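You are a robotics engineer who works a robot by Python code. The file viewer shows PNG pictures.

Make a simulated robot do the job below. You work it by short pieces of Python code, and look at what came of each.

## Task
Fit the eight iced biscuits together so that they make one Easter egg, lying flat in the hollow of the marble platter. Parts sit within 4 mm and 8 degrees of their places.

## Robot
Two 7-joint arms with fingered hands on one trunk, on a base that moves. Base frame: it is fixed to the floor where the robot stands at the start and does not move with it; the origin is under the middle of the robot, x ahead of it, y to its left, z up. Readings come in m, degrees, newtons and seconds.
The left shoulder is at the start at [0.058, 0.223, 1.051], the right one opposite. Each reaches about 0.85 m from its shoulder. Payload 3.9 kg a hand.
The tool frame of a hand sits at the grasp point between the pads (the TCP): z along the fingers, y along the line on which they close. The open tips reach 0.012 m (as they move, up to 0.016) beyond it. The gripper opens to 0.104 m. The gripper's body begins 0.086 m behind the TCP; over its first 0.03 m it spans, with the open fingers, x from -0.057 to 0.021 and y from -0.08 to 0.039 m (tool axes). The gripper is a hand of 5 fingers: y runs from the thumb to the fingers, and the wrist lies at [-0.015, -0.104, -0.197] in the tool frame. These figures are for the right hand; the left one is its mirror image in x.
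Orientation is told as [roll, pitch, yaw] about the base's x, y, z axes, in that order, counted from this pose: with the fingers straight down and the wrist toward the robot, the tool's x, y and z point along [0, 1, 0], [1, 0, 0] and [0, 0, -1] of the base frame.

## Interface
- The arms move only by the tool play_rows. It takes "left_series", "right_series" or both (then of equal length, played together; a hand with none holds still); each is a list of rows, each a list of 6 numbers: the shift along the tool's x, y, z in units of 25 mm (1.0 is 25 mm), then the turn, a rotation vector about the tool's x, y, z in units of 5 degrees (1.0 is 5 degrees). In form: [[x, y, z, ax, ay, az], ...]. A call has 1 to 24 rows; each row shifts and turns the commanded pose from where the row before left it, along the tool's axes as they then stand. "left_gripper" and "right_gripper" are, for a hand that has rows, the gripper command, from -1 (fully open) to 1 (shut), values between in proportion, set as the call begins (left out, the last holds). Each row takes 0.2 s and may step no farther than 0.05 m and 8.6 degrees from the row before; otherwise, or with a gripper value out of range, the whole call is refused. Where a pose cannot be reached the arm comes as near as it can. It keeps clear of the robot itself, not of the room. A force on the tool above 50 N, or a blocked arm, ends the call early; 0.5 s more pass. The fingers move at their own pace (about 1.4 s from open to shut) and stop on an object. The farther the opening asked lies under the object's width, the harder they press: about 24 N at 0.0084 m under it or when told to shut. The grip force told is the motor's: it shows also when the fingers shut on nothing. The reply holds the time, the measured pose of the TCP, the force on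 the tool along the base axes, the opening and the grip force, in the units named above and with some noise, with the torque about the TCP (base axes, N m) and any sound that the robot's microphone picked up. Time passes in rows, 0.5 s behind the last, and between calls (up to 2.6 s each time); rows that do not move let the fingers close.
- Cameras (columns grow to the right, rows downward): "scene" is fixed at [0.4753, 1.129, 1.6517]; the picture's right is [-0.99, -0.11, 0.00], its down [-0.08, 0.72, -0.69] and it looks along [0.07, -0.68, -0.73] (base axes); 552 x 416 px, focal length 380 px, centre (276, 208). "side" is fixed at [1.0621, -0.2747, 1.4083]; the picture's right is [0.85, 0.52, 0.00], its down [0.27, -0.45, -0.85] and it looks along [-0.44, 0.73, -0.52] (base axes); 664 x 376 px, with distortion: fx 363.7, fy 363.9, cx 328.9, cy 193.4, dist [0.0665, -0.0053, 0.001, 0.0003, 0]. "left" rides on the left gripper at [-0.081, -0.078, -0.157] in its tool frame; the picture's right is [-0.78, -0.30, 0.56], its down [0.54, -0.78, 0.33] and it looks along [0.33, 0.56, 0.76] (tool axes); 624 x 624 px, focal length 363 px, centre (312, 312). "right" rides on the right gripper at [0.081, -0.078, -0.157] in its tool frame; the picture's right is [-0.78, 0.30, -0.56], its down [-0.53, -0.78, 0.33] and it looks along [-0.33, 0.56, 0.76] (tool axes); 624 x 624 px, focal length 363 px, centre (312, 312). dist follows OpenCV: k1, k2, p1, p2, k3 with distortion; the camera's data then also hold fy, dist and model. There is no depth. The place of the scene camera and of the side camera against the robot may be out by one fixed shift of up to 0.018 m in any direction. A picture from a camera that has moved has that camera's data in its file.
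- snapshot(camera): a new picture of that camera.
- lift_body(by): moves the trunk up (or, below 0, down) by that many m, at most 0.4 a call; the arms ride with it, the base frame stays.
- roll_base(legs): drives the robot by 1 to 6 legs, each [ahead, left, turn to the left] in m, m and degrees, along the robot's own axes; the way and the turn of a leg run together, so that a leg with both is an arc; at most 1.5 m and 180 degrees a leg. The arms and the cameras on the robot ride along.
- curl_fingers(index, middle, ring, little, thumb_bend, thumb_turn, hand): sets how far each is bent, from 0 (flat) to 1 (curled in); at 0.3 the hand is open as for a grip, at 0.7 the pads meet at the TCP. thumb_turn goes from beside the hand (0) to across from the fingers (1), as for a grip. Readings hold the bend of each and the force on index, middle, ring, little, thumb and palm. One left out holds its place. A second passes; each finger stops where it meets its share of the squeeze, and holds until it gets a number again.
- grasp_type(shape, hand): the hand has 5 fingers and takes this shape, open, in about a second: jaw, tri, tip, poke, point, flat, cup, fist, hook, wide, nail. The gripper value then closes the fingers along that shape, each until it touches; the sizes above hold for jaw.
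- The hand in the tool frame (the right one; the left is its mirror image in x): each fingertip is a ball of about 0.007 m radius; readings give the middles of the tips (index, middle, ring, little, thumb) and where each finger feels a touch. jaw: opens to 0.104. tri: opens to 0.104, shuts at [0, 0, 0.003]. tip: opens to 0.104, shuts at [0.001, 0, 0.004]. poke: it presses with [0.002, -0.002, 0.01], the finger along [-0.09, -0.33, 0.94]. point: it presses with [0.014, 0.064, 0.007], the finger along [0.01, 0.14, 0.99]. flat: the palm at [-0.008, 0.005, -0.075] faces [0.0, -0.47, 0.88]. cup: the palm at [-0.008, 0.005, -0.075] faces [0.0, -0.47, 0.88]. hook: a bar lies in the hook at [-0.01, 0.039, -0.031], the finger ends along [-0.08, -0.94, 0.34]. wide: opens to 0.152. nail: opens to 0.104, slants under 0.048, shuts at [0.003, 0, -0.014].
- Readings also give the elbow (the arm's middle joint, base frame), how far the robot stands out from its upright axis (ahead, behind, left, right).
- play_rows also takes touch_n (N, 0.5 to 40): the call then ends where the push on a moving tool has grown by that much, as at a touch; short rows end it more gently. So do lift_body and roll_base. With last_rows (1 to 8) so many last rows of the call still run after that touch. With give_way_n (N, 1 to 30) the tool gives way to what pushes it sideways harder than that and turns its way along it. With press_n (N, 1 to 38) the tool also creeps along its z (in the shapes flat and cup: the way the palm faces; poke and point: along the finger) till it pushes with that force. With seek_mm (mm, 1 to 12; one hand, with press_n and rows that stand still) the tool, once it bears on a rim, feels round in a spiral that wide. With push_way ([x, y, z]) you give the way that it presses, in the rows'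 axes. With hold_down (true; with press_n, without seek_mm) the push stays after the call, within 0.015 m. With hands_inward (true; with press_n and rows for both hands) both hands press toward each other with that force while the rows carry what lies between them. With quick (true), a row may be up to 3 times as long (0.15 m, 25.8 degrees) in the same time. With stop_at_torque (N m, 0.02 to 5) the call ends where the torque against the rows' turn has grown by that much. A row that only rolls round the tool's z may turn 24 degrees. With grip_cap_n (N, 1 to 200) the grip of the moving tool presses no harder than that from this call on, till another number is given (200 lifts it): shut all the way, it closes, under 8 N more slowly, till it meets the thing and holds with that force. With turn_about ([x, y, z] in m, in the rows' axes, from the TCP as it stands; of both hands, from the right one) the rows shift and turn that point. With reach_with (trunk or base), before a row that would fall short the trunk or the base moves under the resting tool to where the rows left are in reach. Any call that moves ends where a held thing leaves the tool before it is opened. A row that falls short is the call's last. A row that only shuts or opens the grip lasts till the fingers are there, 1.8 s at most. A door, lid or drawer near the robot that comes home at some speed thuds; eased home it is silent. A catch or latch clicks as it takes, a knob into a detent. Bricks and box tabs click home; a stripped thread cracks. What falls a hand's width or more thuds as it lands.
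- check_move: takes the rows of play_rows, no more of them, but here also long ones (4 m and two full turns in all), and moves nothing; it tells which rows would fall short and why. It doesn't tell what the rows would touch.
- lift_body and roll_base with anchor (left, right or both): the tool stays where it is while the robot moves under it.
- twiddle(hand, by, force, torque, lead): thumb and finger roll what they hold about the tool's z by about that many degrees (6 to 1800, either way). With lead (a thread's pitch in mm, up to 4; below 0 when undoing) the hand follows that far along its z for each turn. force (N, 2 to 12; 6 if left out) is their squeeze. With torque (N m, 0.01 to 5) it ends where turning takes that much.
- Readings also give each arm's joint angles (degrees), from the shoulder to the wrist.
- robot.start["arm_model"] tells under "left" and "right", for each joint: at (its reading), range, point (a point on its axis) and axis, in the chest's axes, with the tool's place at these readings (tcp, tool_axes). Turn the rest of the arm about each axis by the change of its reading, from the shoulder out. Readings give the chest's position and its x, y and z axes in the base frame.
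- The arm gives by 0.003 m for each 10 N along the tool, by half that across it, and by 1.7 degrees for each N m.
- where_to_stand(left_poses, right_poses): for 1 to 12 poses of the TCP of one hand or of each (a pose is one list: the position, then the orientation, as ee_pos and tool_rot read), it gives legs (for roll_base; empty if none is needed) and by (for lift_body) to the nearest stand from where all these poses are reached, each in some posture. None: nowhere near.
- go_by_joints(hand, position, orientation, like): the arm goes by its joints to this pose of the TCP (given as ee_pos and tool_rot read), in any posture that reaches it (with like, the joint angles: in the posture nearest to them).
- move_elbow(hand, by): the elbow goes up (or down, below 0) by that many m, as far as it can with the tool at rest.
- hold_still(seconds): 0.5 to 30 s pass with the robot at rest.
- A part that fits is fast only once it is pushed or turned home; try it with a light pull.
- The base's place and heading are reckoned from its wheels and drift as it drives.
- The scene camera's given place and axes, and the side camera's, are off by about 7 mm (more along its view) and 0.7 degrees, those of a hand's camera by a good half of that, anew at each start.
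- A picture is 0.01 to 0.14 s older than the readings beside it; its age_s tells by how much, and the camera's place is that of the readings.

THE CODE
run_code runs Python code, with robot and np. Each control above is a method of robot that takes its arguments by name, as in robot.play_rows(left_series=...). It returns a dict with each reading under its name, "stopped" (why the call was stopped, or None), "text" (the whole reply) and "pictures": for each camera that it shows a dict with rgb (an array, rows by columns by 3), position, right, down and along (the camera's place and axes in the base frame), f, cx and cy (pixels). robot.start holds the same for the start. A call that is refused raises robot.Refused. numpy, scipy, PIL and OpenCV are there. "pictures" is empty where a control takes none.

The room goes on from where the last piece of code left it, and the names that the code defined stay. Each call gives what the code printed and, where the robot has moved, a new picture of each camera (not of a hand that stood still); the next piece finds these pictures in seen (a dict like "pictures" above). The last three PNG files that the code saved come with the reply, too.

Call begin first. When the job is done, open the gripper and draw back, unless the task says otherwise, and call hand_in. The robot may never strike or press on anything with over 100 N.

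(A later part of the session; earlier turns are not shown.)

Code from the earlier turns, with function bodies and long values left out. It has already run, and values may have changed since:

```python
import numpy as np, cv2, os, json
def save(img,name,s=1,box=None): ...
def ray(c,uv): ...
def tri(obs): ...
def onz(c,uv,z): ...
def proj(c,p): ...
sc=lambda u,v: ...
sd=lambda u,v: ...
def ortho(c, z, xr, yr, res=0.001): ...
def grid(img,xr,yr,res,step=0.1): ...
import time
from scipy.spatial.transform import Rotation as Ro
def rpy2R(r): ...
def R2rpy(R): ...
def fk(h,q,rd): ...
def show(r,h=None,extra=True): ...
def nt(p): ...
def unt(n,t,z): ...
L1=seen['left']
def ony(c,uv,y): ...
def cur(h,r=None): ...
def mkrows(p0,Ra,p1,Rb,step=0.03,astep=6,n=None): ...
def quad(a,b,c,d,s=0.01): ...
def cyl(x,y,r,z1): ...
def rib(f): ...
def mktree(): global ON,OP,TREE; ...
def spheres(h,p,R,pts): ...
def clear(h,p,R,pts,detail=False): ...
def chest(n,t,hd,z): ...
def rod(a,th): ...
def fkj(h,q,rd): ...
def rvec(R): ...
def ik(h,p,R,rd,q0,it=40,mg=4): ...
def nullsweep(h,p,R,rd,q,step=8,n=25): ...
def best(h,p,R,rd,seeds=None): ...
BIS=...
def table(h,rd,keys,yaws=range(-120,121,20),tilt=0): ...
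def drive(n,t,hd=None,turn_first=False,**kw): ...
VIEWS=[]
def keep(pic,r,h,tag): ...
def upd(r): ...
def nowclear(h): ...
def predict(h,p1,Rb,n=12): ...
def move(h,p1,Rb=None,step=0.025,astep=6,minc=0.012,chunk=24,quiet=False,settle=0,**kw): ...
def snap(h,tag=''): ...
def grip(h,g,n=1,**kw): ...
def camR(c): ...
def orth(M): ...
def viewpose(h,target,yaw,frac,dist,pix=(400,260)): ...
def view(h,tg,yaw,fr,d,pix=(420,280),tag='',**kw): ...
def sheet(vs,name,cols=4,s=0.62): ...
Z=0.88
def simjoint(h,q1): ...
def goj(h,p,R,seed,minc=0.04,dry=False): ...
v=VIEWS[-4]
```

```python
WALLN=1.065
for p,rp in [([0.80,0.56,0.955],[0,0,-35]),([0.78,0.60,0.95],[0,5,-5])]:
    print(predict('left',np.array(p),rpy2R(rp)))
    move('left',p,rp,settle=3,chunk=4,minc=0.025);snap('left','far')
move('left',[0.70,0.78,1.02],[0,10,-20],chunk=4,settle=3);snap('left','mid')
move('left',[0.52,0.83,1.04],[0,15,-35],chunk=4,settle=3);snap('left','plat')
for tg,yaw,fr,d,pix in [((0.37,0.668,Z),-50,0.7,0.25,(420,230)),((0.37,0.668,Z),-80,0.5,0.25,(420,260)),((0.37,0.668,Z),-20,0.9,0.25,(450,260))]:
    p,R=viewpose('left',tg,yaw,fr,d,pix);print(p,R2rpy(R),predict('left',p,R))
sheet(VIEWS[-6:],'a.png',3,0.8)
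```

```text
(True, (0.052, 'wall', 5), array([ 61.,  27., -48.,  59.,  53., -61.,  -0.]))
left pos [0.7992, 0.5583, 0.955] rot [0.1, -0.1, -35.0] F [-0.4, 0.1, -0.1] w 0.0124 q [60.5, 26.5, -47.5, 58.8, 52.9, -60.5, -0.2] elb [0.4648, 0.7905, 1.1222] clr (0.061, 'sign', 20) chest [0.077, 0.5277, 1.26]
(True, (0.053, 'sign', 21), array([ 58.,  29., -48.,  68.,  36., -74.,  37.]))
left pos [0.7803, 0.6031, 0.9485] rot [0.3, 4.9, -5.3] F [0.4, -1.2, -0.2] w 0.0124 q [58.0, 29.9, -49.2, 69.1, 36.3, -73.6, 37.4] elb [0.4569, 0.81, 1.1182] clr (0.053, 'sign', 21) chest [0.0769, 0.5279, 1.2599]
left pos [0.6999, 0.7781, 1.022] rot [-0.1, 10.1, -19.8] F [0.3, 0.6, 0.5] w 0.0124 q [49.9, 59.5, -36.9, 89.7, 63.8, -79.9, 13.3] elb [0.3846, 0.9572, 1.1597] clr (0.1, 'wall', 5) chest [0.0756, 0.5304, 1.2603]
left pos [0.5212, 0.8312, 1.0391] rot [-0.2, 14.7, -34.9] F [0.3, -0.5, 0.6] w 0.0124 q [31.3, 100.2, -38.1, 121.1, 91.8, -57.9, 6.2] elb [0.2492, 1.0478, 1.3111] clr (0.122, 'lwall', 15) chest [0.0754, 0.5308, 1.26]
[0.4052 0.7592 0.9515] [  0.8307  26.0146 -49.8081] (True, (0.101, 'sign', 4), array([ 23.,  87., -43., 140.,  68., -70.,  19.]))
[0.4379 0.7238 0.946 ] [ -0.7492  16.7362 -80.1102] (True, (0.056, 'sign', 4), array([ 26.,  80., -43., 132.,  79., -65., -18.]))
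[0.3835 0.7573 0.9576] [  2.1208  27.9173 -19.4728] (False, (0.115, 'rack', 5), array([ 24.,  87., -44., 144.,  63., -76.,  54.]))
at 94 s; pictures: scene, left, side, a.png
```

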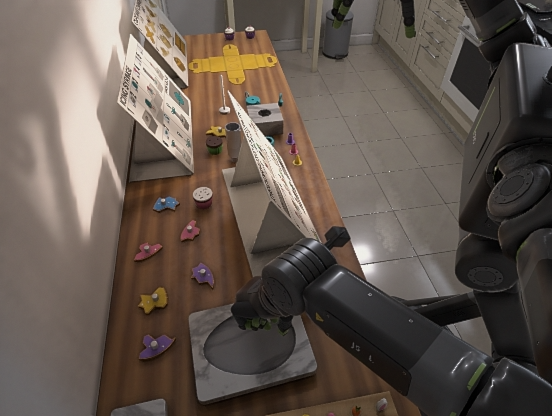

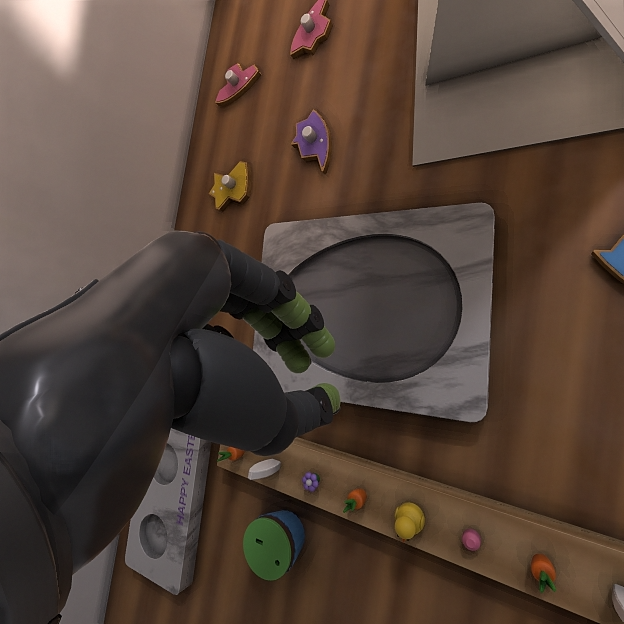

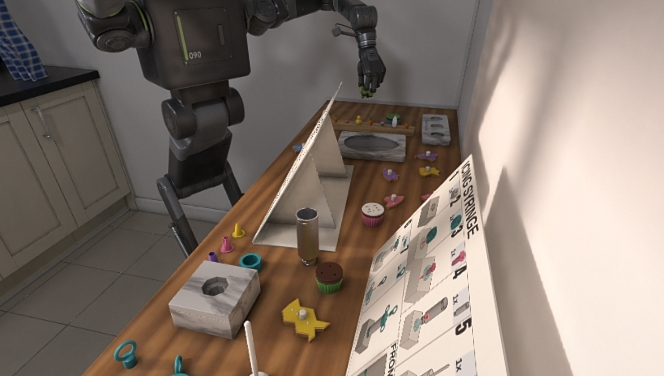

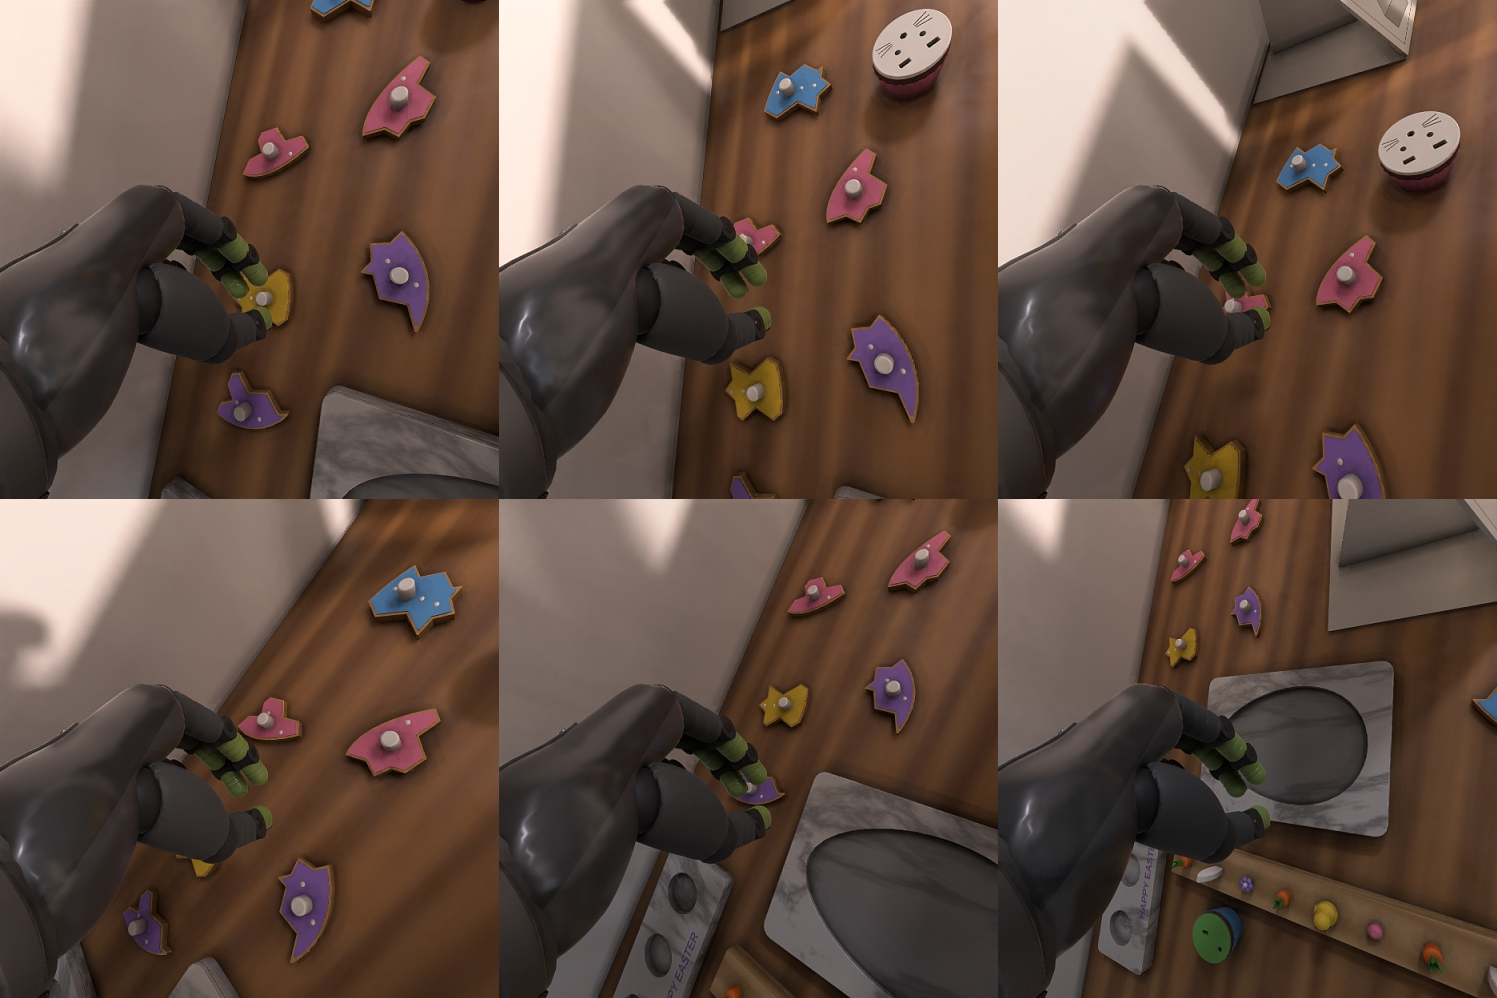

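```python
for tg,yaw,fr,d,pix in [((0.37,0.668,Z),-50,0.7,0.26,(420,230)),((0.37,0.668,Z),-75,0.6,0.26,(430,250))]:
    view('left',tg,yaw,fr,d,pix,'blue2')
move('left',[0.54,0.80,1.04],[0,15,-40],chunk=4,settle=3);snap('left','plat')
for i,v in enumerate(VIEWS): print(i,v['tag'],v['position'])
def crop(v,xy,z,half=0.055,res=0.00025): return ortho(v,z,(xy[0]-half,xy[0]+half),(xy[1]-half,xy[1]+half),res)
def bestviews(xy,z=0.88,k=3):
    sc_=[]
    for i,v in enumerate(VIEWS):
        p=np.array([*xy,z]);uv=proj(v,p)[0];d=p-v['position']
        if d@v['along']>0 and 40<uv[0]<584 and 30<uv[1]<594 and not(uv[0]<375 and 215<uv[1]<480) : sc_.append((np.linalg.norm(d)**2/abs(d[2])/np.sqrt(1+((uv-312)**2).sum()/362**2),i))
    return [i for s,i in sorted(sc_)[:k]]
ims=[]
for k in ['blue2','purA','purB','yelA','pinkB','pinkA','blue1']:
    b=bestviews(BIS[k]);print(k,b);ims.append(crop(VIEWS[b[0]],BIS[k],0.88))
ims.append(crop(L1,(0.79,0.075),0.88))
sheet([np.clip(i*1.4,0,255).astype(np.uint8) for i in ims],'a.png',4,0.9)
```

```text
left pos [0.4021, 0.7622, 0.9619] rot [0.9, 25.9, -50.0] F [-0.3, 0.4, 0.4] w 0.0124 q [23.3, 88.3, -41.9, 140.9, 69.8, -69.4, 19.3] elb [0.279, 1.0432, 1.2473] clr (0.102, 'sign', 4) chest [0.0753, 0.5305, 1.26]
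left pos [0.4413, 0.7306, 0.9574] rot [0.2, 20.6, -74.9] F [0.8, 0.6, -0.2] w 0.0124 q [27.2, 78.3, -40.6, 133.2, 76.0, -71.8, -10.1] elb [0.304, 1.0293, 1.1964] clr (0.058, 'sign', 4) chest [0.0753, 0.5304, 1.26]
left pos [0.5388, 0.7995, 1.0402] rot [0.3, 15.1, -40.3] F [0.0, 0.6, -0.5] w 0.0124 q [32.5, 88.2, -31.8, 118.9, 86.7, -69.4, 5.1] elb [0.2817, 1.0414, 1.255] clr (0.133, 'sign', 3) chest [0.0756, 0.5306, 1.26]
0 plat [0.5016 0.7926 1.2581]
1 plat [0.4814 0.8028 1.1912]
2 plat [0.5544 0.7966 1.1711]
3 plat [0.5546 0.7941 1.1716]
4 plat [0.5341 0.8632 1.1922]
5 plat [0.4326 0.848  1.199 ]
6 plat [0.5524 0.7958 1.1811]
7 plat [0.5182 0.7525 1.195 ]
8 plat [0.528  0.7954 1.2253]
9 plat [0.5325 0.7909 1.2441]
10 high [0.5232 0.7613 1.4078]
11 mid [0.6229 0.7271 1.2203]
12 near [0.6804 0.7856 1.1257]
13 near [0.7051 0.7323 1.13  ]
14 near [0.6823 0.6954 1.1153]
15 far [0.7134 0.6324 1.1329]
16 far [0.7092 0.577  1.1316]
17 far [0.6893 0.5373 1.1117]
18 far [0.7084 0.5262 1.1123]
19 mid [0.6254 0.7192 1.1885]
20 plat [0.4455 0.7847 1.2108]
21 blue2 [0.3376 0.7095 1.1358]
22 blue2 [0.3571 0.7256 1.132 ]
23 plat [0.4591 0.7606 1.2126]
blue2 [22, 21]
purA [15, 16, 14]
purB [15, 2, 7]
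yelA [12, 13, 16]
pinkB [15, 14, 11]
pinkA [18, 17, 15]
blue1 [18, 16, 17]
Traceback (most recent call last):
  File "code24", line 17, in <module>
    sheet([np.clip(i*1.4,0,255).astype(np.uint8) for i in ims],'a.png',4,0.9)
    ~~~~~^^^^^^^^^^^^^^^^^^^^^^^^^^^^^^^^^^^^^^^^^^^^^^^^^^^^^^^^^^^^^^^^^^^^
  File "code15", line 13, in sheet
    Image.fromarray(np.vstack([np.hstack(ims[i:i+cols]) for i in range(0,len(ims),cols)])).save(name)
                               ~~~~~~~~~^^^^^^^^^^^^^^^
ValueError: all the input array dimensions except for the concatenation axis must match exactly, but along dimension 0, the array at index 0 has size 396 and the array at index 1 has size 397
at 101 s; pictures: scene, left, side
```

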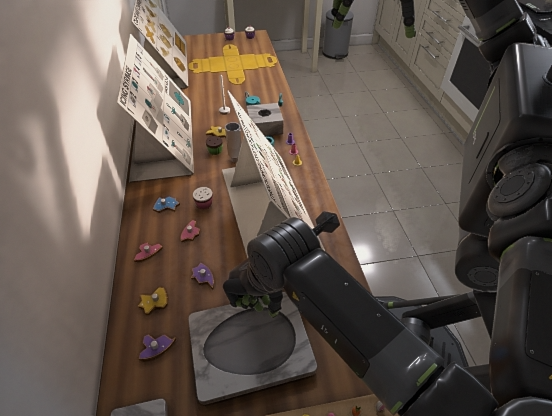

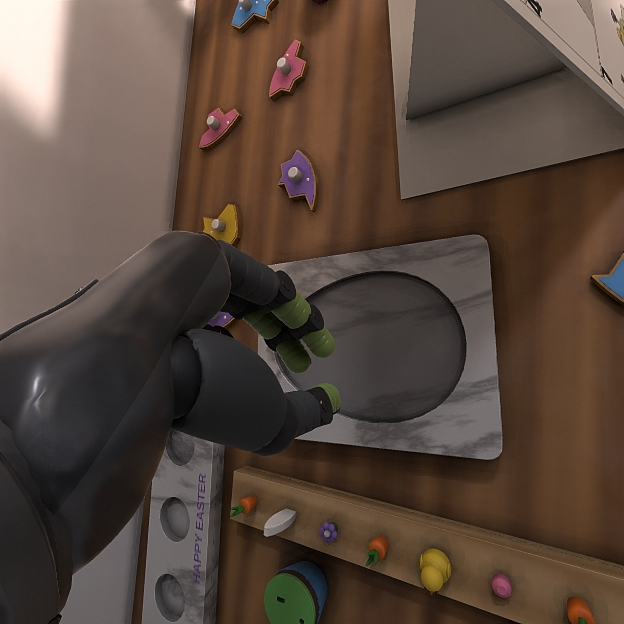

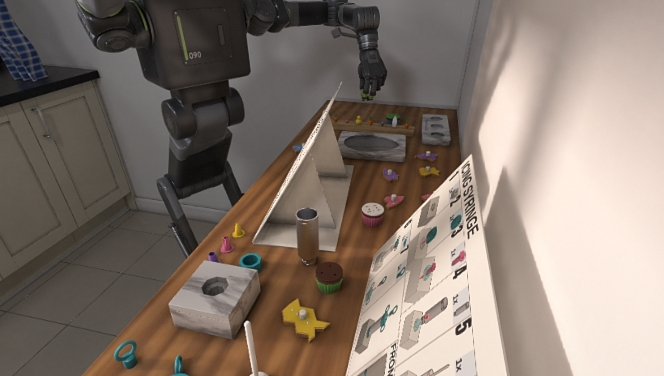

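```python
def crop(v,xy,z,half=0.05,res=0.0002,gain=1.0):
    n=int(round(2*half/res));o=(half-res/2)-np.arange(n)*res
    X,Y=np.meshgrid(xy[0]+o,xy[1]+o,indexing='ij')
    pts=np.stack([X,Y,np.full_like(X,z)],-1).reshape(-1,3)
    uv=(proj(v,pts)-0.5).reshape(n,n,2).astype(np.float32)
    im=cv2.remap(v['rgb'],uv[...,0],uv[...,1],cv2.INTER_CUBIC)
    return im if gain==1 else np.clip(im*gain,0,255).astype(np.uint8)
BV={'blue2':21,'purA':14,'purB':12,'yelA':13,'pinkB':15,'pinkA':17,'blue1':18}
ims=[crop(VIEWS[BV[k]],BIS[k],0.88,gain=1.5) for k in BV]+[crop(L1,(0.79,0.075),0.88,gain=1.3)]
sheet(ims[:4],'a.png',2,1.2);sheet(ims[4:],'b.png',2,1.2)
```

```text
at 101 s; pictures: a.png, b.png
```

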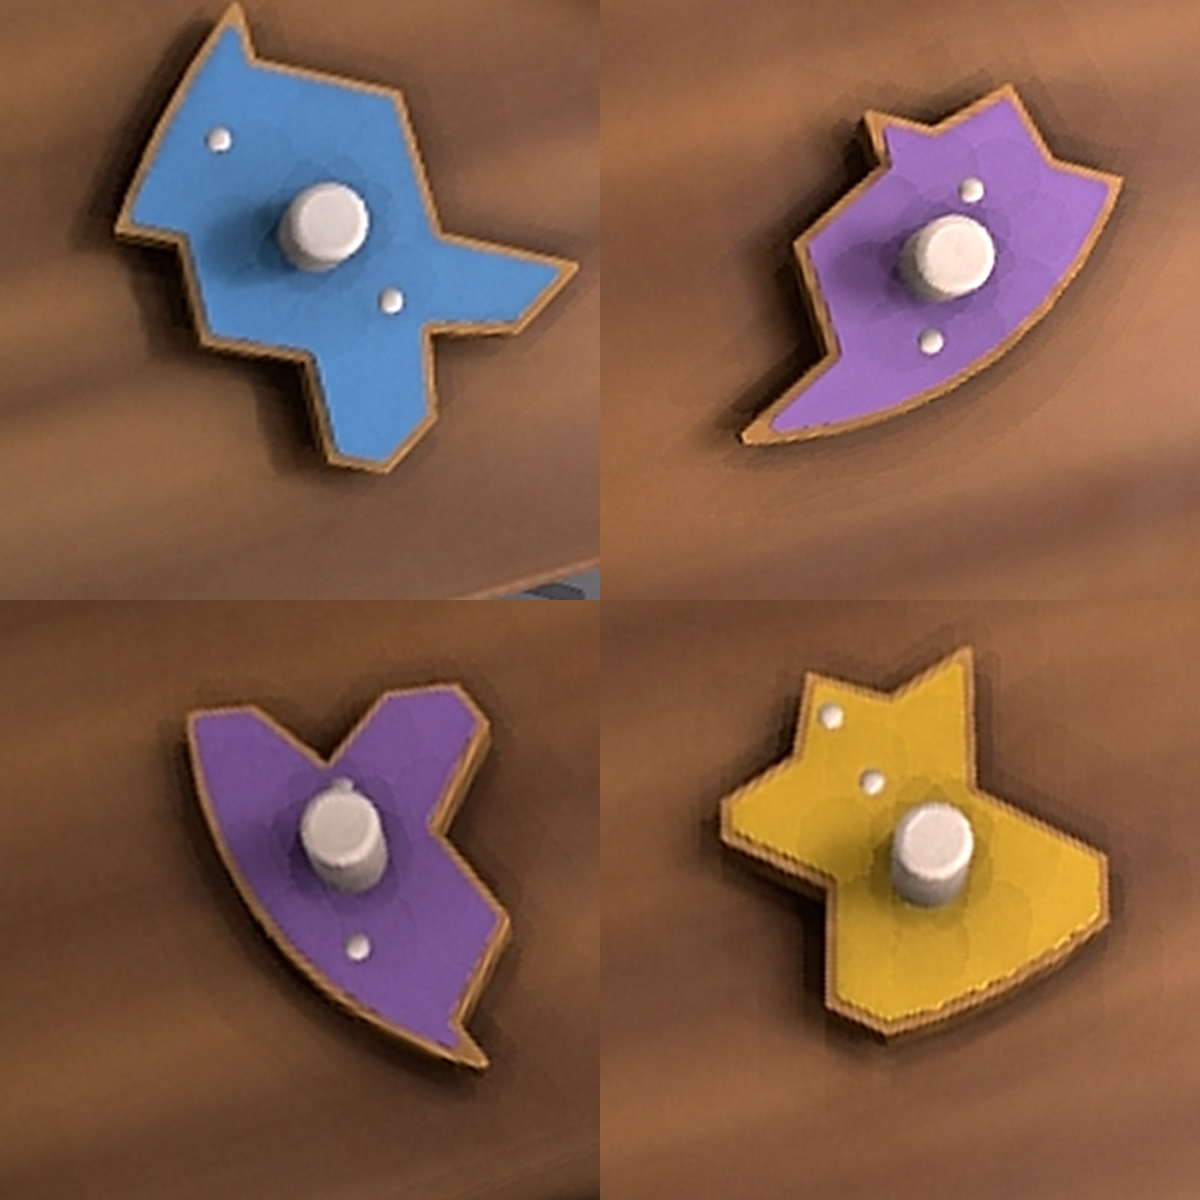

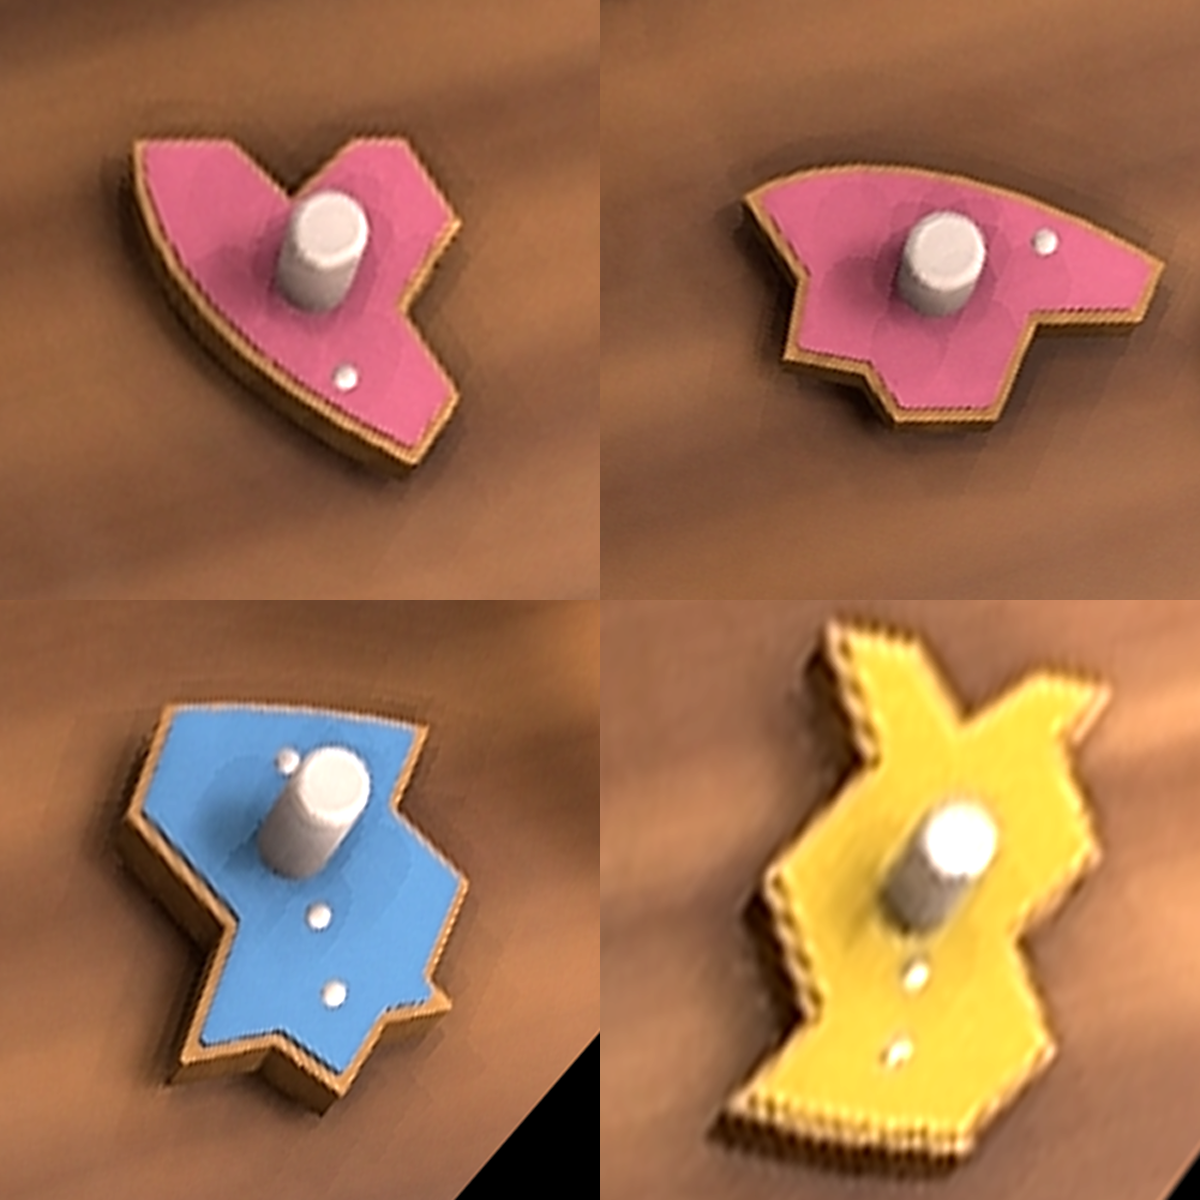

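```python
from scipy.ndimage import map_coordinates, gaussian_filter1d
RAW={ # first two vertices are the ends of the arc; via point
'blue2':((0,0),[(132,222),(234,25),(246,63),(393,99),(434,238),(560,267),(512,320),(423,322),(426,410),(383,459),(336,452),(316,351),(211,333),(188,232)],(178,120),(318,237)),
'purA':((600,0),[(1108,183),(771,430),(839,358),(808,247),(891,169),(886,128),(935,135),(1005,99),(1046,163)],(972,357),(938,265)),
'purB':((0,600),[(458,1043),(195,719),(250,714),(327,770),(390,698),(453,692),(479,721),(428,822),(495,915),(453,1019)],(275,925),(348,857)),
'yelA':((600,600),[(1099,912),(889,1020),(838,996),(838,871),(732,829),(732,806),(803,764),(816,686),(892,704),(962,664),(968,791),(1098,862)],(1000,975),(928,868)),
'pinkB':((0,0),[(408,447),(146,149),(230,148),(287,200),(354,148),(402,146),(446,220),(399,308),(446,397)],(235,330),(312,275)),
'pinkA':((600,0),[(760,203),(1150,269),(1134,309),(1029,311),(989,408),(902,407),(874,360),(799,347),(809,272)],(962,184),(935,282)),
'blue1':((0,600),[(178,714),(417,731),(390,807),(457,881),(423,977),(430,991),(380,1008),(338,1071),(277,1032),(203,1043),(238,920),(143,811)],(300,711),(297,842)),
'yelB':((600,600),[(965,1130),(755,1098),(822,1015),(783,873),(880,765),(845,636),(912,645),(966,730),(1030,682),(1090,688),(1056,738),(1085,850),(1008,932),(1042,1045)],(860,1122),(920,895))}
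BIS['yelB']=(0.79,0.075)
PC={}
for k,(o,vs,via,kn) in RAW.items():
    f=lambda p:np.array([BIS[k][0]-(p[1]-o[1]-300)/6000,BIS[k][1]-(p[0]-o[0]-300)/6000])
    V=np.array([f(p) for p in vs]);d=V[1]-V[0];nrm=np.array([d[1],-d[0]])/np.linalg.norm(d)
    s=(f(via)-V[0])@d/(d@d)
    PC[k]={'V':V,'arc':np.array([(f(via)-V[0])@nrm/(s*(1-s)),0,0]),'knob':f(kn),'z':0.88}
    x,y=V.T;print(k,'area',0.5*np.sum(x*np.roll(y,-1)-y*np.roll(x,-1)),PC[k]['arc'])
def outline(V,arc,seg,s):
    # point and outward normal at segment seg, fraction s (vertices run clockwise seen from above)
    A=V[seg];B=V[(seg+1)%len(V)];d=B-A;L=np.linalg.norm(d,axis=1)[:,None];n=np.c_[d[:,1],-d[:,0]]/L
    u=2*s-1;isa=(seg==0)
    poly=arc[0]+arc[1]*u+arc[2]*u*u
    off=isa*s*(1-s)*poly;doff=isa*((1-2*s)*poly+s*(1-s)*(2*arc[1]+4*arc[2]*u))
    p=A+d*s[:,None]+n*off[:,None];t=d+n*doff[:,None];t/=np.linalg.norm(t,axis=1)[:,None]
    return p,np.c_[-t[:,1],t[:,0]]
def samples(V,ds=0.0012,mg=0.0012):
    seg=[];ss=[]
    for i in range(len(V)):
        L=np.linalg.norm(V[(i+1)%len(V)]-V[i]);m=max(1,int((L-2*mg)/ds)+1)
        s=np.linspace(mg/L,1-mg/L,m) if m>1 else np.array([0.5])
        seg+=[i]*m;ss+=list(s)
    return np.array(seg),np.array(ss)
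def lin(im): return (im/255.)**2.2
for k in PC:
    v=VIEWS[BV[k]] if k in BV else L1
    seg,s=samples(PC[k]['V']);p,n=outline(PC[k]['V'],PC[k]['arc'],seg,s)
    out=[]
    for o in (-0.002,0.0008,0.004):
        uv=proj(v,np.c_[p+n*o,np.full(len(p),0.88)])-0.5
        c=np.stack([map_coordinates(v['rgb'][...,j].astype(float),[uv[:,1],uv[:,0]],order=1) for j in range(3)],-1);out.append(np.median(c,0))
    PC[k]['col']=out[0];print(k,out)
```

```text
blue2 area -0.0022512499999999686 [-0.004  0.     0.   ]
purA area -0.0010728888888889565 [-0.04  0.    0.  ]
purB area -0.0012050416666666286 [-0.0451  0.      0.    ]
yelA area -0.0018280833333333968 [-0.0072  0.      0.    ]
pinkB area -0.0011331805555555297 [-0.0351  0.      0.    ]
pinkA area -0.0011322083333333843 [-0.035  0.     0.   ]
blue1 area -0.0019991249999999905 [-0.0078  0.      0.    ]
yelB area -0.002740944444444438 [-0.0053  0.      0.    ]
blue2 [array([ 58.6769,  90.831 , 126.8735]), array([99.8447, 82.8201, 69.6174]), array([65.024 , 44.7962, 32.2569])]
purA [array([107.5683,  75.7401, 124.6066]), array([114.452 ,  80.061 ,  77.2373]), array([74.9694, 52.2007, 39.2561])]
purB [array([78.3706, 53.5172, 92.9368]), array([93.8206, 66.3281, 55.5771]), array([41.2826, 25.1698, 14.0459])]
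yelA [array([143.8398, 107.3666,  31.8243]), array([118.021 ,  82.4791,  38.0085]), array([63.7224, 41.0915, 25.1628])]
pinkB [array([149.1142,  72.5218,  87.6364]), array([134.6813,  83.4298,  63.9119]), array([62.9474, 41.0994, 27.51  ])]
pinkA [array([145.633 ,  70.2891,  85.8431]), array([124.8594,  77.0245,  55.542 ]), array([54.834 , 35.7343, 23.9171])]
blue1 [array([ 73.4734, 109.7057, 146.1367]), array([114.8095,  93.0856,  76.4012]), array([79.9385, 51.3205, 33.1573])]
yelB [array([220.5366, 175.4443,  66.1457]), array([179.0236, 135.3063,  63.7836]), array([111.3189,  72.9845,  42.1281])]
at 101 s; pictures: none, as the robot has not moved
```

```python
TAN=lin(np.array([130.,88,55]));TAN/=np.linalg.norm(TAN)
def amap(v,k):
    key='am_'+k[:3]
    if key not in v:
        c=lin(PC[k]['col']);c/=np.linalg.norm(c);M=np.linalg.pinv(np.c_[c,TAN])
        L=lin(v['rgb'].astype(float));a=L@M[0];b=L@M[1]
        cosv=(L@c)/(np.linalg.norm(L,axis=-1)+1e-6)
        thr={'yel':0.994,'pin':0.985,'pur':0.975,'blu':0.975}[k[:3]]
        v[key]=(a.astype(np.float32),b.astype(np.float32),((cosv>thr)&(a>0.012)).astype(np.float32))
    return v[key]
def samp(img,uv): 
    return map_coordinates(img,[uv[...,1]-0.5,uv[...,0]-0.5],order=1,mode='constant',cval=0)
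def to3(p,z): return np.concatenate([p,np.full(p.shape[:-1]+(1,),z)],-1)
def pj(c,p): return proj(c,p.reshape(-1,3)).reshape(p.shape[:-1]+(2,))
KH=0.014;KR=0.006
def knobocc(c,P3,kb,up=np.array([0,0,1.]),extra=0.0018):
    # is the sight line to P3 blocked by a knob standing at kb (3d)
    d=c['position']-P3;occ=np.zeros(len(P3),bool)
    for hgt in np.linspace(0,KH+0.001,8):
        q=P3+d*((hgt+(kb-P3)@up)/(d@up))[:,None];occ|=np.linalg.norm(q-kb-up*hgt,axis=1)<KR+extra
    return occ
def edges(c,v,k,P3,N3,rng=0.002):
    a,b,m=amap(v,k);o=np.arange(-rng-0.0012,rng+0.0012,0.0001)
    uv=pj(c,P3[:,None]+N3[:,None]*o[None,:,None]);A=samp(a,uv);Bm=samp(b,uv);M=samp(m,uv)
    out=np.full((len(P3),2),np.nan)
    ins=(uv.min((1,2))>2)&(uv.max((1,2))<v['rgb'].shape[0]-2)
    g=-gaussian_filter1d(A,3,axis=1,order=1)
    for i in np.where(ins)[0]:
        j=g[i,12:-12].argmax()+12
        hi=A[i,j-12:j-8].mean();lo=A[i,j+9:j+13].mean()
        if M[i,j-12:j-8].mean()<0.5 or hi<0.01 or abs(lo)>0.4*hi or Bm[i,j+4:j+12].max()<0.2*hi: continue
        y=A[i]-hi/2;cr=np.where((y[j-8:j+8]>0)&(y[j-7:j+9]<=0))[0]
        if len(cr)==0: continue
        jj=j-8+cr[np.abs(cr-8).argmin()];f=y[jj]/(y[jj]-y[jj+1]);out[i]=uv[i,jj]*(1-f)+uv[i,jj+1]*f
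    return out
def measure(c,v,k,V,arc,knob,z,search=0.012):
    seg,s=samples(V);p,n=outline(V,arc,seg,s);a,b,m=amap(v,k)
    if ((to3(p,z)-c['position'])@c['along']).min()<0.05: return None
    sh=np.zeros(2)
    if search:
        g=np.arange(-search,search+1e-6,0.0007);G=np.stack(np.meshgrid(g,g),-1).reshape(-1,1,2)
        scs=(samp(m,pj(c,to3(p[::3]-n[::3]*0.0012+G,z)))-samp(m,pj(c,to3(p[::3]+n[::3]*0.0015+G,z)))).mean(1)
        if scs.max()<0.35: return None
        sh=G[scs.argmax(),0]
    P3=to3(p+sh,z);e=edges(c,v,k,P3,to3(n,0),0.0015)
    ok=np.isfinite(e[:,0])&~knobocc(c,P3,to3(knob+sh,z))
    if ok.sum()<40: return None
    return seg[ok],s[ok],e[ok],sh,ok.mean()
KS=['blue2','purA','purB','yelA','pinkB','pinkA','blue1']
MEAS={}
for i,v in enumerate(VIEWS):
    for k in KS:
        m=measure(v,v,k,PC[k]['V'],PC[k]['arc'],PC[k]['knob'],0.88)
        if m is not None and m[4]>0.4: MEAS[i,k]=m
    print(i,[(k,np.round(MEAS[i,k][3]*1000,1).tolist(),round(MEAS[i,k][4],2)) for k in KS if (i,k) in MEAS])
```

```text
0 [('purA', [-0.8, -0.1], np.float64(0.5)), ('yelA', [-0.8, -0.1], np.float64(0.56)), ('pinkB', [0.6, 0.6], np.float64(0.58)), ('pinkA', [-0.1, 2.0], np.float64(0.88))]
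1 [('purA', [-2.2, 4.1], np.float64(0.69)), ('purB', [-5.0, 1.3], np.float64(0.67)), ('yelA', [-4.3, 1.3], np.float64(0.78))]
2 [('purB', [-3.6, 0.6], np.float64(0.77))]
3 [('purA', [-4.3, 1.3], np.float64(0.84)), ('yelA', [-6.4, -1.5], np.float64(0.86))]
4 [('blue2', [2.7, 4.8], np.float64(0.61)), ('pinkA', [-5.0, 6.9], np.float64(0.6))]
5 [('yelA', [-6.4, 2.0], np.float64(0.47)), ('pinkA', [-5.0, 5.5], np.float64(0.54))]
6 []
7 [('blue2', [7.6, 4.8], np.float64(0.68)), ('purB', [-3.6, 2.0], np.float64(0.84))]
8 [('purA', [-5.7, 0.6], np.float64(0.71)), ('purB', [-6.4, -2.9], np.float64(0.47)), ('yelA', [-6.4, -1.5], np.float64(0.78))]
9 [('purA', [-2.2, 2.0], np.float64(0.57)), ('yelA', [-2.9, 0.6], np.float64(0.82)), ('pinkB', [-0.1, 4.8], np.float64(0.42))]
10 [('yelA', [2.0, -0.8], np.float64(0.44)), ('pinkB', [3.4, -2.2], np.float64(0.52)), ('pinkA', [4.1, 2.0], np.float64(0.63))]
11 [('purA', [0.6, -0.1], np.float64(0.81)), ('yelA', [-0.1, -0.8], np.float64(0.76)), ('pinkB', [0.6, 0.6], np.float64(0.81)), ('pinkA', [1.3, 4.1], np.float64(0.88))]
12 [('purB', [-0.1, -0.1], np.float64(0.89)), ('yelA', [0.6, 1.3], np.float64(0.95))]
13 [('purA', [3.4, 3.4], np.float64(0.94)), ('purB', [-0.8, -0.8], np.float64(0.44)), ('yelA', [0.6, -0.1], np.float64(0.99))]
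14 [('purA', [-0.1, -0.1], np.float64(1.0)), ('yelA', [-5.0, -5.0], np.float64(0.55)), ('pinkB', [-1.5, 2.0], np.float64(0.86))]
15 [('purA', [2.7, -1.5], np.float64(1.0)), ('purB', [-0.8, -6.4], np.float64(0.79)), ('pinkB', [0.6, -0.1], np.float64(0.95)), ('pinkA', [2.0, 3.4], np.float64(1.0))]
16 [('purA', [0.6, -3.6], np.float64(1.0)), ('yelA', [-2.2, -5.7], np.float64(0.99)), ('pinkB', [-1.5, -2.9], np.float64(0.5)), ('pinkA', [-0.1, 2.0], np.float64(1.0)), ('blue1', [-4.3, 2.0], np.float64(0.69))]
17 [('purA', [-0.1, -5.0], np.float64(0.54)), ('yelA', [-2.2, -7.1], np.float64(0.62)), ('pinkA', [0.6, 0.6], np.float64(1.0)), ('blue1', [-3.6, -0.1], np.float64(0.64))]
18 [('purA', [3.4, -5.0], np.float64(0.98)), ('purB', [0.6, -9.2], np.float64(0.73)), ('pinkB', [2.7, -2.9], np.float64(0.91)), ('pinkA', [3.4, -0.1], np.float64(1.0)), ('blue1', [-0.1, -0.1], np.float64(0.77))]
19 [('purA', [-0.8, 1.3], np.float64(0.83)), ('yelA', [-2.9, -1.5], np.float64(0.98)), ('pinkB', [-1.5, 2.0], np.float64(0.82)), ('pinkA', [-0.8, 5.5], np.float64(0.92))]
20 [('yelA', [-6.4, -0.8], np.float64(0.59)), ('pinkB', [-5.0, 0.6], np.float64(0.51)), ('pinkA', [-4.3, 4.1], np.float64(0.7))]
21 [('blue2', [-0.1, 0.6], np.float64(0.97)), ('purA', [-10.6, 0.6], np.float64(0.73)), ('pinkA', [-9.9, 5.5], np.float64(0.47))]
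22 [('blue2', [-1.5, 0.6], np.float64(0.98)), ('pinkA', [-12.0, 4.8], np.float64(0.51))]
23 [('purA', [-4.3, 0.6], np.float64(0.44)), ('yelA', [-7.1, -2.9], np.float64(0.44)), ('pinkB', [-2.9, 1.3], np.float64(0.48)), ('pinkA', [-3.6, 4.1], np.float64(0.78))]
at 101 s; pictures: none, as the robot has not moved
```

```python
from scipy.sparse import lil_matrix
CAL={'left':np.zeros(6),'right':np.zeros(6)}
def corr(v,m=None,d=None):
    m=CAL[v['h']] if m is None else m
    R=orth(camR(v));p=np.array(v['position'])+R@m[:3];R=R@Ro.from_rotvec(m[3:]).as_matrix()
    if d is not None: p=p+d[:3];R=Ro.from_rotvec(d[3:]).as_matrix()@R
    return {'position':p,'right':R[:,0],'down':R[:,1],'along':R[:,2],'f':v['f'],'cx':v['cx'],'cy':v['cy'],'rgb':v['rgb']}
def eres(c,P3,T3,e):
    a=proj(c,P3);b=proj(c,P3+T3*0.001);t=b-a;t/=np.linalg.norm(t,axis=1)[:,None]
    d=e-a;return d[:,0]*t[:,1]-d[:,1]*t[:,0]
ZI=0.88;DV={}
def BA(keys,sp=0.0005,sr=0.0015,nfev=30):
    global ZI
    vs=sorted({i for i,k in MEAS});idx={};x0=list(CAL['left'])+[ZI]
    for k in keys: idx[k]=len(x0);x0+=list(PC[k]['V'].ravel())+list(PC[k]['arc'])
    for i in vs: idx[i]=len(x0);x0+=list(DV.get(i,np.zeros(6)))
    x0=np.array(x0);items=[(ik_,m) for ik_,m in MEAS.items() if ik_[1] in keys]
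    def un(x,k): n=len(PC[k]['V']);j=idx[k];return x[j:j+2*n].reshape(n,2),x[j+2*n:j+2*n+3]
    def f(x):
        cs={i:corr(VIEWS[i],x[:6],x[idx[i]:idx[i]+6]) for i in vs};out=[]
        for (i,k),m in items:
            V,arc=un(x,k);p,n=outline(V,arc,m[0],m[1]);out.append(eres(cs[i],to3(p,x[6]),to3(np.c_[n[:,1],-n[:,0]],0),m[2])/0.6)
        for i in vs: out.append(x[idx[i]:idx[i]+6]/np.r_[[sp]*3,[sr]*3])
        out.append(x[:6]/np.r_[[0.005]*3,[0.01]*3])
        for k in keys: V,arc=un(x,k);out.append(((V-PC[k]['V'])/0.02).ravel())
        return np.concatenate(out)
    N=len(f(x0));Sp=lil_matrix((N,len(x0)),dtype=int);r=0
    for (i,k),m in items:
        n=len(m[0]);Sp[r:r+n,:7]=1;Sp[r:r+n,idx[k]:idx[k]+2*len(PC[k]['V'])+3]=1;Sp[r:r+n,idx[i]:idx[i]+6]=1;r+=n
    ne=r
    for i in vs: Sp[r:r+6,idx[i]:idx[i]+6]=1;r+=6
    Sp[r:r+6,:6]=1;r+=6
    for k in keys: n=2*len(PC[k]['V']);Sp[r:r+n,idx[k]:idx[k]+n]=1;r+=n
    from scipy.optimize._numdiff import approx_derivative,group_columns
    Sp=Sp.tocsr();gr=group_columns(Sp);x=x0.copy()
    for it in range(nfev):
        r0=f(x);J=approx_derivative(f,x,method='2-point',abs_step=1e-7,f0=r0,sparsity=(Sp,gr)).toarray()
        w=np.ones(N);w[:ne]=1/np.sqrt(1+(r0[:ne]/(1.0 if it>2 else 20))**2)
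        Jw=J*w[:,None];H=Jw.T@Jw;dx=-np.linalg.solve(H+1e-3*np.eye(len(x)),Jw.T@(r0*w));x+=dx
        if it>3 and abs(dx).max()<3e-6:break
    r0=f(x);cov=np.sqrt(np.diag(np.linalg.inv(H)))
    print('rms px',np.sqrt(np.mean(r0[:ne]**2))*0.6,'med',np.median(abs(r0[:ne]))*0.6,'it',it)
    print('mount mm',x[:3]*1000,'deg',np.degrees(x[3:6]),'z',x[6],'sd',cov[:3]*1000,np.degrees(cov[3:6]),cov[6])
    CAL['left']=x[:6].copy();ZI=x[6]
    for k in keys:
        V,arc=un(x,k);PC[k]['knob']=PC[k]['knob']+(V-PC[k]['V']).mean(0);PC[k]['V'],PC[k]['arc']=V.copy(),arc.copy()
    for i in vs: DV[i]=x[idx[i]:idx[i]+6].copy()
    D_=np.array([DV[i] for i in vs]);print('view deltas rms mm',np.sqrt((D_[:,:3]**2).mean(0))*1000,'deg',np.degrees(np.sqrt((D_[:,3:]**2).mean(0))))
def remeasure(keys,search=0.004):
    MEAS.clear()
    for i,v in enumerate(VIEWS):
        for k in keys:
            m=measure(corr(v,d=DV.get(i)),v,k,PC[k]['V'],PC[k]['arc'],PC[k]['knob'],ZI,search)
            if m is not None and m[4]>0.4: MEAS[i,k]=m
t0=time.time();BA(KS,nfev=10);remeasure(KS);BA(KS,nfev=10);print(time.time()-t0,len(MEAS))
for i in DV: print(i,np.round(DV[i][:3]*1000,2),np.round(np.degrees(DV[i][3:]),2))
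```

```text
rms px 0.23730839587559713 med 0.1178745799302872 it 9
mount mm [-0.7041  2.9268  0.9534] deg [-0.1329  0.0571  0.0267] z 0.8704420069803437 sd [0.4404 0.3562 0.7869] [0.0375 0.0338 0.0505] 0.0008869779383422106
view deltas rms mm [0.4426 0.3633 0.385 ] deg [0.0626 0.0581 0.1094]
rms px 0.22784856676538034 med 0.12504305993577738 it 8
mount mm [-0.6053  2.8491  1.0991] deg [-0.137   0.0321  0.0234] z 0.8702954929169597 sd [0.434  0.3514 0.7833] [0.037  0.0331 0.0501] 0.0008770303582958677
view deltas rms mm [0.4687 0.3834 0.4154] deg [0.0625 0.0571 0.1146]
41.86049795150757 71
0 [-0.32  0.22 -0.34] [0.06 0.04 0.1 ]
1 [-0.87 -0.23  0.4 ] [-0.05  0.02 -0.09]
2 [-0.16 -0.39 -0.16] [-0.06  0.05 -0.02]
3 [ 0.28  0.54 -0.05] [ 0.09 -0.05  0.04]
4 [ 0.01 -0.65 -0.66] [ 0.04  0.05 -0.06]
5 [ 0.25 -0.04  0.01] [ 0.06 -0.02 -0.02]
7 [ 0.33 -0.15 -0.18] [-0.03 -0.07 -0.01]
8 [ 1.24  0.51 -0.26] [-0.07 -0.16  0.48]
9 [ 0.16 -0.24 -0.05] [-0.03 -0.02 -0.02]
10 [ 0.32 -0.04 -0.88] [ 0.15  0.07 -0.04]
11 [-0.14  0.81  0.55] [-0.01 -0.    0.02]
12 [-0.18  0.32  0.05] [ 0.03  0.01 -0.09]
13 [-0.25 -0.64  0.22] [-0.11  0.03 -0.05]
14 [ 0.39  0.32 -0.18] [ 0.02 -0.05 -0.12]
15 [-0.4  -0.29  0.48] [0.   0.02 0.03]
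16 [ 0.73 -0.04  0.55] [-0.11 -0.05  0.05]
17 [-0.07 -0.26 -0.15] [-0.01 -0.01  0.02]
18 [-0.27 -0.   -0.07] [-0.01  0.1  -0.06]
19 [-0.02  0.14  1.13] [-0.06 -0.09 -0.05]
20 [ 0.05  0.24 -0.08] [ 0.05 -0.07  0.05]
21 [-1.02 -0.43 -0.04] [-0.    0.   -0.05]
22 [-0.32  0.57  0.03] [ 0.06 -0.03  0.02]
23 [ 0.27 -0.27 -0.35] [ 0.04  0.02 -0.06]
at 101 s; pictures: none, as the robot has not moved
```

```python
def CV(i): return corr(VIEWS[i],d=DV.get(i))
pc=(0.568,0.792)
ims=[crop(CV(i),pc,0.89,half=0.16,res=0.0004,gain=1.8) for i in (2,3,6,7)]
sheet(ims,'a.png',2,1)
```

```text
at 101 s; pictures: a.png
```

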